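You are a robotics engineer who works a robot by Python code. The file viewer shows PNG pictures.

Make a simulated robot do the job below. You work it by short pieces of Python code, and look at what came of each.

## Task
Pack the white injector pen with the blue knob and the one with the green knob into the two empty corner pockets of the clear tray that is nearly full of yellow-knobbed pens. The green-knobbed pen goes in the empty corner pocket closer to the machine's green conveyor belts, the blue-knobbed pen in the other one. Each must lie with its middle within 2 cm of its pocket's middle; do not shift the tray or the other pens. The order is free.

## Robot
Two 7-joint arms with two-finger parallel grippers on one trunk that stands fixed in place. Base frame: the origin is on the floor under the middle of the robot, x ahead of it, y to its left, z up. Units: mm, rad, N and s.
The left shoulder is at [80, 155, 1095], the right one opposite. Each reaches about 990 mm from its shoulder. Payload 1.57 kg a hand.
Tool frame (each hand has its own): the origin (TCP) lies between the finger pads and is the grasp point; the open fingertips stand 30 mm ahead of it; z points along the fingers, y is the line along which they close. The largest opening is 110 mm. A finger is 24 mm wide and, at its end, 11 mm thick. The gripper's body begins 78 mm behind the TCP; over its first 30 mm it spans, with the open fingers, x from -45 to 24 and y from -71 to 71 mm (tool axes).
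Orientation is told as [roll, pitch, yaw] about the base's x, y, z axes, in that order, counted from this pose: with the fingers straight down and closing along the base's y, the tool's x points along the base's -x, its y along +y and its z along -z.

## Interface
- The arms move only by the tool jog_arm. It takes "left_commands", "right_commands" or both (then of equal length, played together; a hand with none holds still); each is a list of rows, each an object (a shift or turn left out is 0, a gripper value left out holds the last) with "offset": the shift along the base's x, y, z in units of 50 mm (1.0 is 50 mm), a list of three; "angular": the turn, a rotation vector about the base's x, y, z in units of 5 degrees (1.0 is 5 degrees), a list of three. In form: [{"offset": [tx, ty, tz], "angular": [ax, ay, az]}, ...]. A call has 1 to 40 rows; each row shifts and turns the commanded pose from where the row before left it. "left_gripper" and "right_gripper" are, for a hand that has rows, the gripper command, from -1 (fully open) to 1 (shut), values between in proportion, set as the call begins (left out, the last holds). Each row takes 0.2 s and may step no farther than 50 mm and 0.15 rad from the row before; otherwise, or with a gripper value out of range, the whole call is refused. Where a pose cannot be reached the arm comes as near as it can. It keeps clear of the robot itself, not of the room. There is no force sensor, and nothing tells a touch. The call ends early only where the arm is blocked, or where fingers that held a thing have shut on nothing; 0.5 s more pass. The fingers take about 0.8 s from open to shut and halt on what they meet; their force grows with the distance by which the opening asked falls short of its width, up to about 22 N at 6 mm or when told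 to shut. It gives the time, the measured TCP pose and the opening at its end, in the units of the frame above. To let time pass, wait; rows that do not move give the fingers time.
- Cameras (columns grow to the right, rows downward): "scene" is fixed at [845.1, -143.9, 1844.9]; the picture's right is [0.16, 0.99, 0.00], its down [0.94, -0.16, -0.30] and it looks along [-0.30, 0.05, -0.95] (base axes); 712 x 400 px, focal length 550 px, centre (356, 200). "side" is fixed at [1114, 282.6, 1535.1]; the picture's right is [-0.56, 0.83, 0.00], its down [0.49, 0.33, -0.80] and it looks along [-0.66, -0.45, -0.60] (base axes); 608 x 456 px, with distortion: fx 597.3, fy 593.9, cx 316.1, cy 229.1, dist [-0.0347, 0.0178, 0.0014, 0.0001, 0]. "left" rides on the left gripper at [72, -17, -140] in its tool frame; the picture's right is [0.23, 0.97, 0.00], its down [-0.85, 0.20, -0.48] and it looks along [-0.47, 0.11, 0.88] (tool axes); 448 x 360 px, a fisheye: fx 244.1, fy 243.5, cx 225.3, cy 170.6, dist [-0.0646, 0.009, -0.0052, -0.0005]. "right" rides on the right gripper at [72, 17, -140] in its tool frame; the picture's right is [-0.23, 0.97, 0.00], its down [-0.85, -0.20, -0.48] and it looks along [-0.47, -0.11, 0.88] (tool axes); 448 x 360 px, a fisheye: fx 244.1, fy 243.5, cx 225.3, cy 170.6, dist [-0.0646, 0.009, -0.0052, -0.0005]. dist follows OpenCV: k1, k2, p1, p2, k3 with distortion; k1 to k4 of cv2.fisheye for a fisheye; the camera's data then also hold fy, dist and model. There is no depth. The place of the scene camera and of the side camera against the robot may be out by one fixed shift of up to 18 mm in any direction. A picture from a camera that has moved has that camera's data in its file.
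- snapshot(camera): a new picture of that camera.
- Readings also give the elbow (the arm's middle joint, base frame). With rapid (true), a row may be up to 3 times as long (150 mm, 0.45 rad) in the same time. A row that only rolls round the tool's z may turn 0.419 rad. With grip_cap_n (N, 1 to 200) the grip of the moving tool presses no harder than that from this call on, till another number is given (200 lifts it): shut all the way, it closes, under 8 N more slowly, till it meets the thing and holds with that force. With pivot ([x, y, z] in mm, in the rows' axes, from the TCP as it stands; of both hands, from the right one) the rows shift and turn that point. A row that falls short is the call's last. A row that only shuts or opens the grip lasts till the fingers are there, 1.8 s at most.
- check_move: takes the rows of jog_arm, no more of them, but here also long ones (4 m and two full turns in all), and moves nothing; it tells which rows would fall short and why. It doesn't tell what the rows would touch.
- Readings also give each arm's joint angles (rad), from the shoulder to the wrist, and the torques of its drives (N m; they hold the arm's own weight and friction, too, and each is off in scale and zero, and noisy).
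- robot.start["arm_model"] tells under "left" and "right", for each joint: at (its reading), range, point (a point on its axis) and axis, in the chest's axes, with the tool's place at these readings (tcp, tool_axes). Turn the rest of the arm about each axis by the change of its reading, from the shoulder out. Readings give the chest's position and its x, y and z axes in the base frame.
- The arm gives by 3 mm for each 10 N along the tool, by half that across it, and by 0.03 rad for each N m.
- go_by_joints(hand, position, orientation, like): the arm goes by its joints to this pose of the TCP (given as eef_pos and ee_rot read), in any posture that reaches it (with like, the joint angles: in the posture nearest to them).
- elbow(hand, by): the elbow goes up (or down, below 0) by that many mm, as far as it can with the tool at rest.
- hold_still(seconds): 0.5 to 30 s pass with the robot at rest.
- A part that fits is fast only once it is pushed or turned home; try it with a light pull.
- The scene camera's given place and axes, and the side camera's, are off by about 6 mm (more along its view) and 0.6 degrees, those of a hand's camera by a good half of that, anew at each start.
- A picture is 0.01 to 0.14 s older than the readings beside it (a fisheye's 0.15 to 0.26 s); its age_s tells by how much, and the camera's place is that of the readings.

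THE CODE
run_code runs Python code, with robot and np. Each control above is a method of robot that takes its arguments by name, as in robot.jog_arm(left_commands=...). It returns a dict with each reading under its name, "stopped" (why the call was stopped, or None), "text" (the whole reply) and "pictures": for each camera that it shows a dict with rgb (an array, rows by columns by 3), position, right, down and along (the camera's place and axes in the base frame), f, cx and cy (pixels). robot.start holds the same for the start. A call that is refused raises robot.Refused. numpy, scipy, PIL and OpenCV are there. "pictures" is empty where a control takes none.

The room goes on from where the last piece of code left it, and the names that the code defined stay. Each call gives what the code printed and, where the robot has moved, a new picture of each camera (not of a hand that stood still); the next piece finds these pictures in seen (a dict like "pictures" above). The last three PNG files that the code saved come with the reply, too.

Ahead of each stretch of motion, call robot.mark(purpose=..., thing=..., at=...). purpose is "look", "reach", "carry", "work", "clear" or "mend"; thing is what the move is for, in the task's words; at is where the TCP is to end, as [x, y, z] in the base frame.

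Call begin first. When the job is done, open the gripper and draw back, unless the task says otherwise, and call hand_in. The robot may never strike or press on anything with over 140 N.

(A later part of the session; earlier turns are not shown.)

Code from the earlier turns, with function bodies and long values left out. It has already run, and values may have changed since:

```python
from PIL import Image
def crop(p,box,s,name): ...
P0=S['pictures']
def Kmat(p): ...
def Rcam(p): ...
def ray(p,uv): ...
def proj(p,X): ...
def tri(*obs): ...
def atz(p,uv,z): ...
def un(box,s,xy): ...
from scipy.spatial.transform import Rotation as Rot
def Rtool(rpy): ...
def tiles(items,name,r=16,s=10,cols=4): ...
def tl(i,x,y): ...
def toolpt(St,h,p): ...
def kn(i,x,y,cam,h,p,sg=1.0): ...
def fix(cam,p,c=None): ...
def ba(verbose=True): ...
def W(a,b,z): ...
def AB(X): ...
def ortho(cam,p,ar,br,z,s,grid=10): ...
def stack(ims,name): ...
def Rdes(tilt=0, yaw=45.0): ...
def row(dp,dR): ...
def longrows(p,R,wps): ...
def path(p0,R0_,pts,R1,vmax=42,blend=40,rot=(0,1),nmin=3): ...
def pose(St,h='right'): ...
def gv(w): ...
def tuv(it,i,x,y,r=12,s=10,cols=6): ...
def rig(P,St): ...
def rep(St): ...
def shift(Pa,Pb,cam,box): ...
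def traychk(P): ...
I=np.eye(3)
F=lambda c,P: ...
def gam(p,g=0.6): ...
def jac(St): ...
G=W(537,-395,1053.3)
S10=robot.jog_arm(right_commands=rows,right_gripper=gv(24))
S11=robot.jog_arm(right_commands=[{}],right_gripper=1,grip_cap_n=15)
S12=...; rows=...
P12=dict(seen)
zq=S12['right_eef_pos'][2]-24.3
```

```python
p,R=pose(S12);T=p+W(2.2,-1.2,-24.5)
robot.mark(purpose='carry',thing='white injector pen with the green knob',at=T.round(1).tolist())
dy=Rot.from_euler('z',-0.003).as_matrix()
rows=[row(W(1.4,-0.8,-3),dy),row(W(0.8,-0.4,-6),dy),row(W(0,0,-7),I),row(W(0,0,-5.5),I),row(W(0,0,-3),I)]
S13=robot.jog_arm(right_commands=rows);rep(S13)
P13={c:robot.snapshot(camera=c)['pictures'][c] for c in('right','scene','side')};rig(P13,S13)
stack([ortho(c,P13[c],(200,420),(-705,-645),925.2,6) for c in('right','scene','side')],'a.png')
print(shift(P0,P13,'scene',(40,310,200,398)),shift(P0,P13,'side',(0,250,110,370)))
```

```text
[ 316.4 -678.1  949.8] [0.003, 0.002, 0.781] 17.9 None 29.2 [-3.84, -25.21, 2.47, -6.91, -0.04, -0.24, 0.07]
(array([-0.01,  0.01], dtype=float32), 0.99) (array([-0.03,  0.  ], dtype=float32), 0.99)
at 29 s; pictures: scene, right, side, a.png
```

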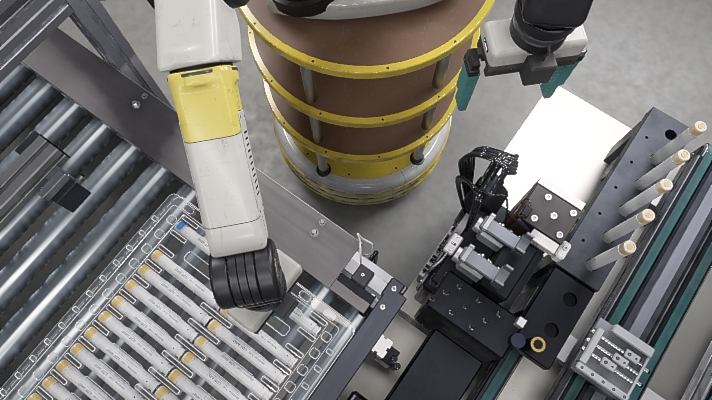

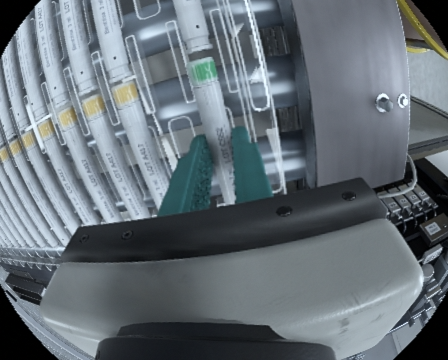

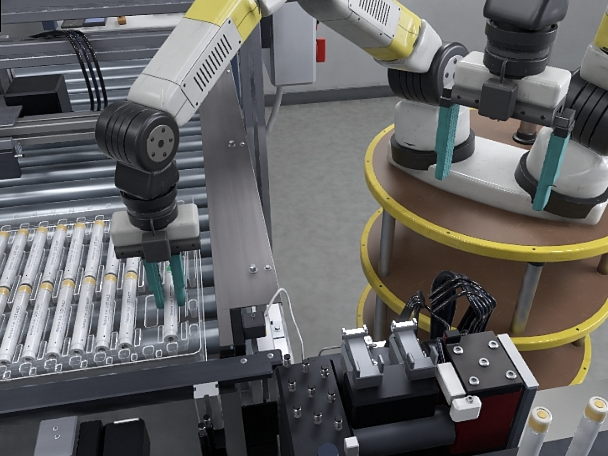

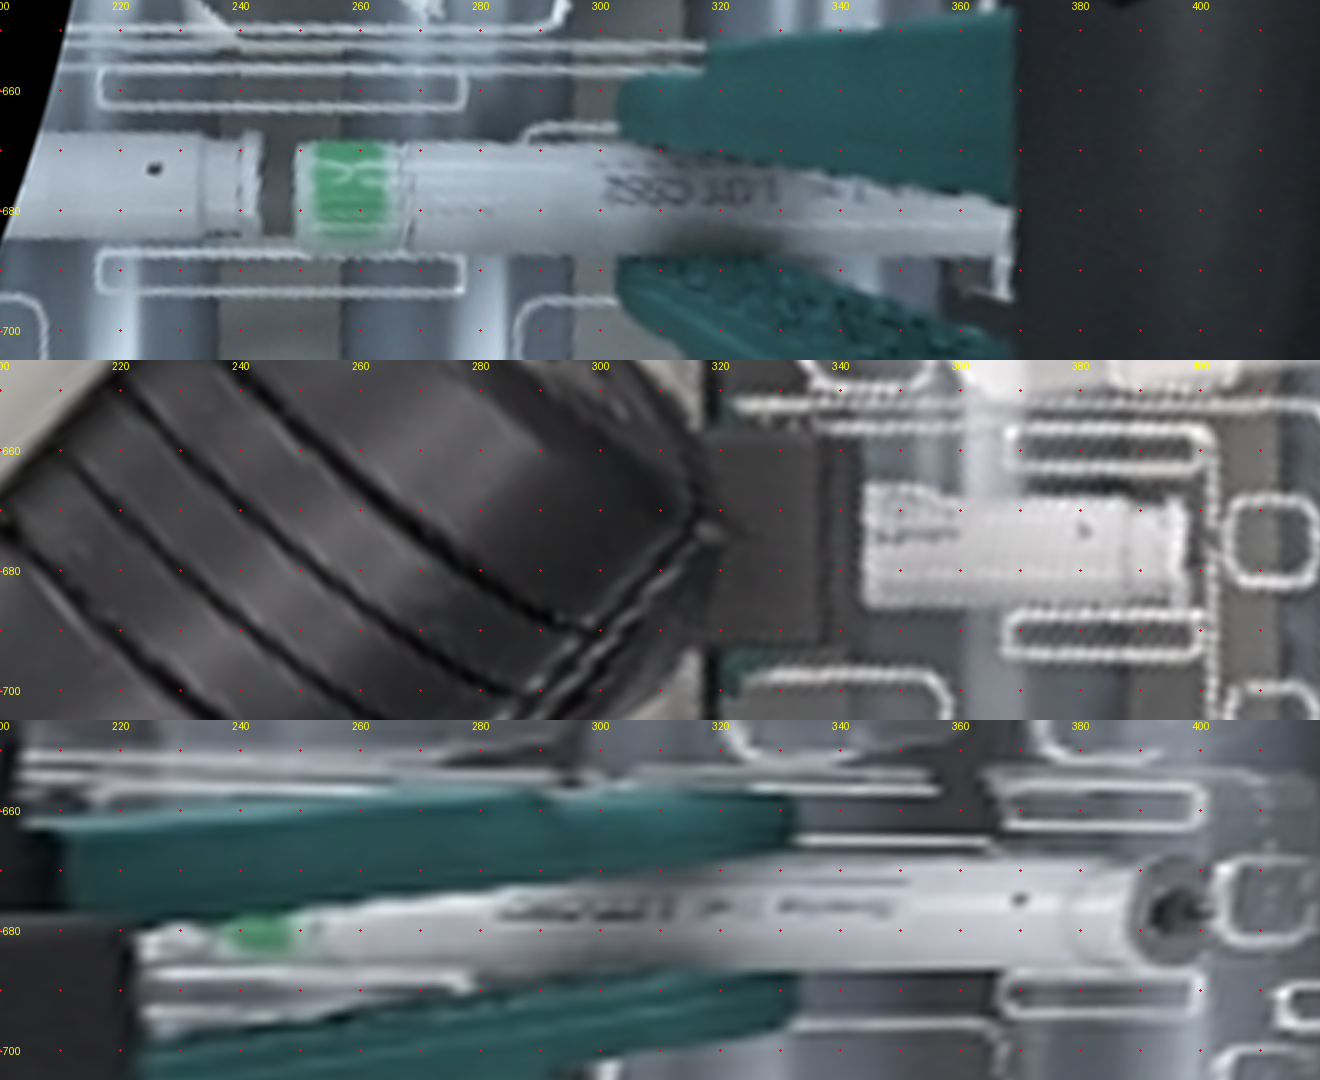

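```python
p,R=pose(S13);E=np.array([570,-215,1130.])
robot.mark(purpose='clear',thing='white injector pen with the green knob',at=E.tolist())
rows=[row(W(0,-0.3,-0.8),I),{},{},{}]+[row(W(0,0,d),I) for d in(3,7,11,14,10)]
S14=robot.jog_arm(right_commands=rows,right_gripper=gv(22));rep(S14)
if S14['stopped'] is None and S14['right_gripper_width']>21:
    p,R=pose(S14);rows,Q=path(p,R,[p+[0,0,60],E],R,blend=[(54,80)])
    c=robot.check_move(right_commands=rows)['text'];print(c)
    if c.startswith('every'):
        S15=robot.jog_arm(right_commands=rows,right_gripper=-1);rep(S15)
```

```text
[ 316.1 -679.2  994.6] [-0.001, -0.002, 0.783] 22.0 None 31.8 [-3.84, -24.47, 2.93, -6.84, 0.11, -0.11, 0.09]
every row is in reach
[ 252.  -552.7 1127.8] [0.002, -0.001, 0.781] 110.2 None 33.6 [-2.57, -16.54, 2.87, -6.83, 0.23, -0.09, -0.01]
at 34 s; pictures: scene, right, side
```

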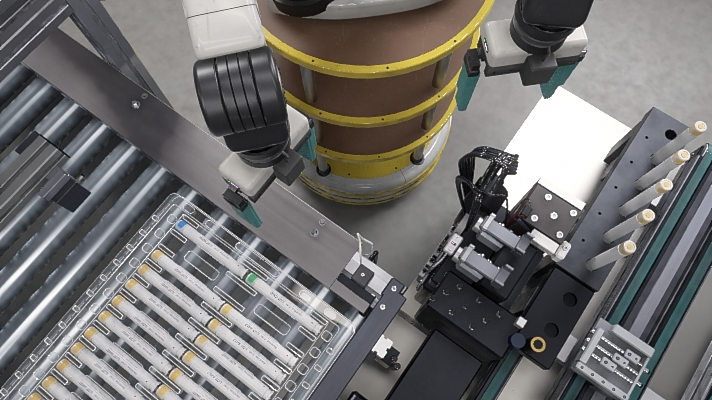

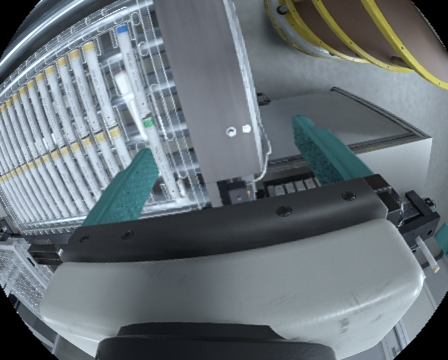

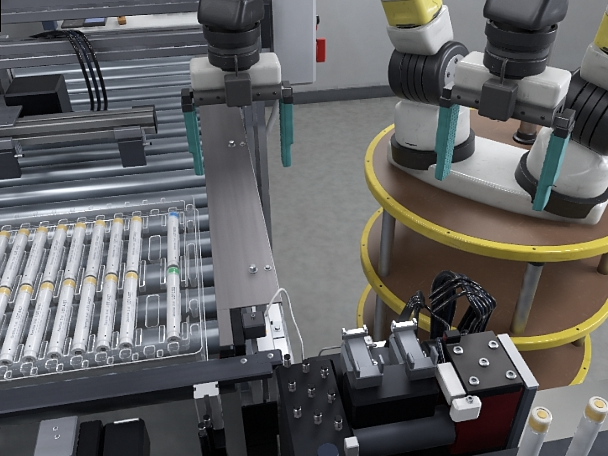

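```python
PF=dict(seen)
stack([ortho(c,PF[c],(50,460),(-770,-625),923.3,3.6) for c in('scene','side')],'a.png')
print(shift(P0,PF,'scene',(40,310,200,398)),shift(P0,PF,'scene',(260,345,330,398)),shift(P0,PF,'side',(0,215,140,370)))
stack([Image.fromarray(np.clip(np.abs(PF[c]['rgb'].astype(int)-P0[c]['rgb'])*3,0,255).astype(np.uint8)) for c in('scene','side')],'b.png')
```

```text
(array([ 0.47, -0.55], dtype=float32), 0.94) (array([ 0.47, -0.75], dtype=float32), 0.96) (array([ 0.87, -0.16], dtype=float32), 0.92)
at 34 s; pictures: a.png, b.png
```

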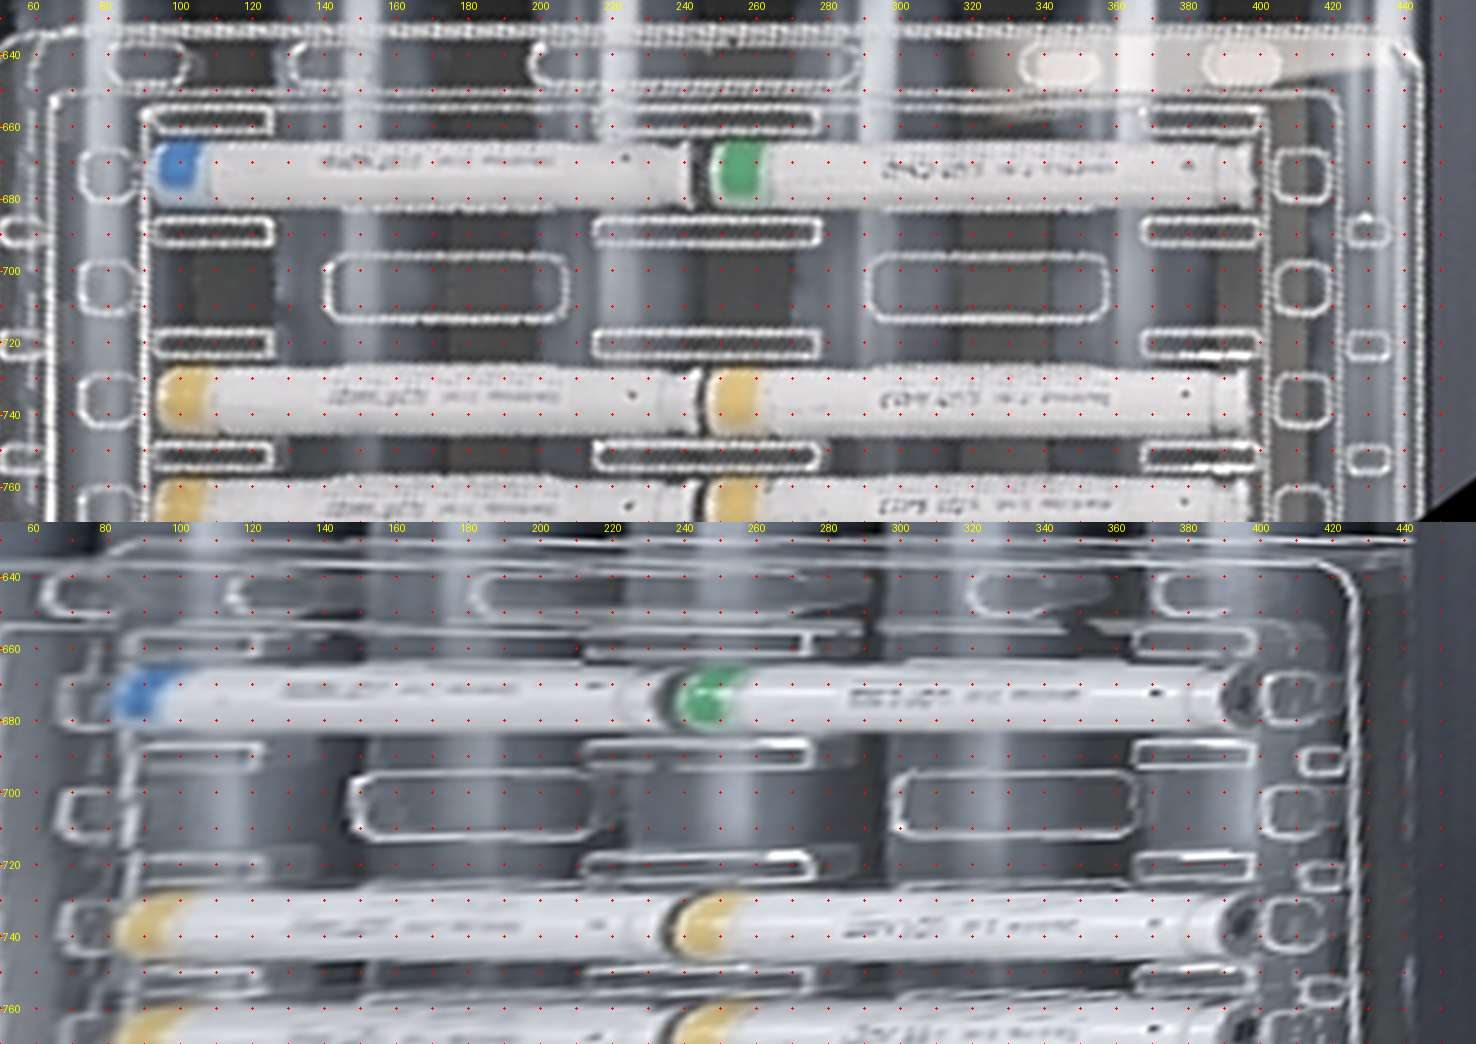

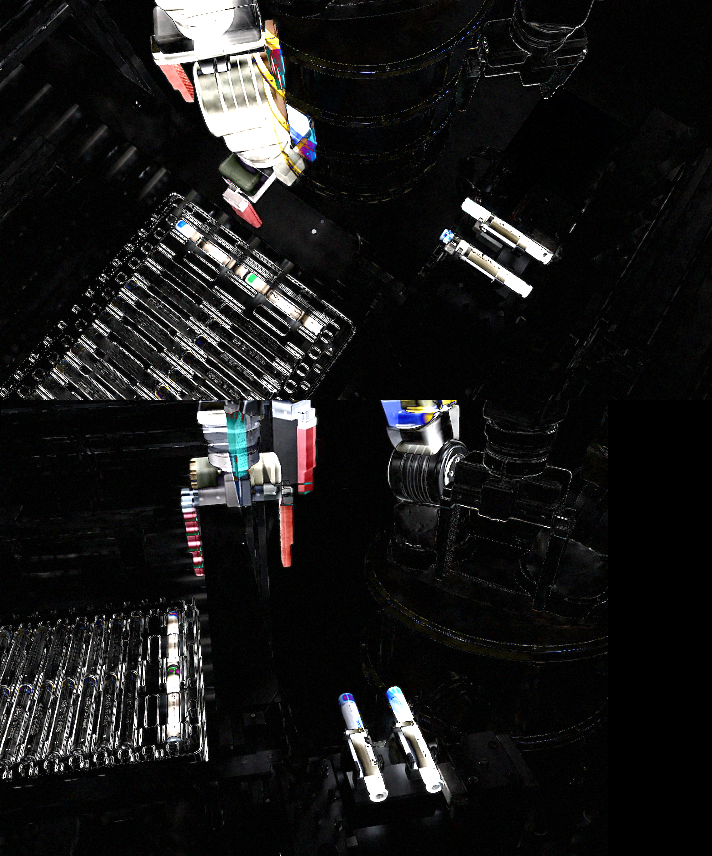

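Request:
hand_in()

```text
Handed in.
```

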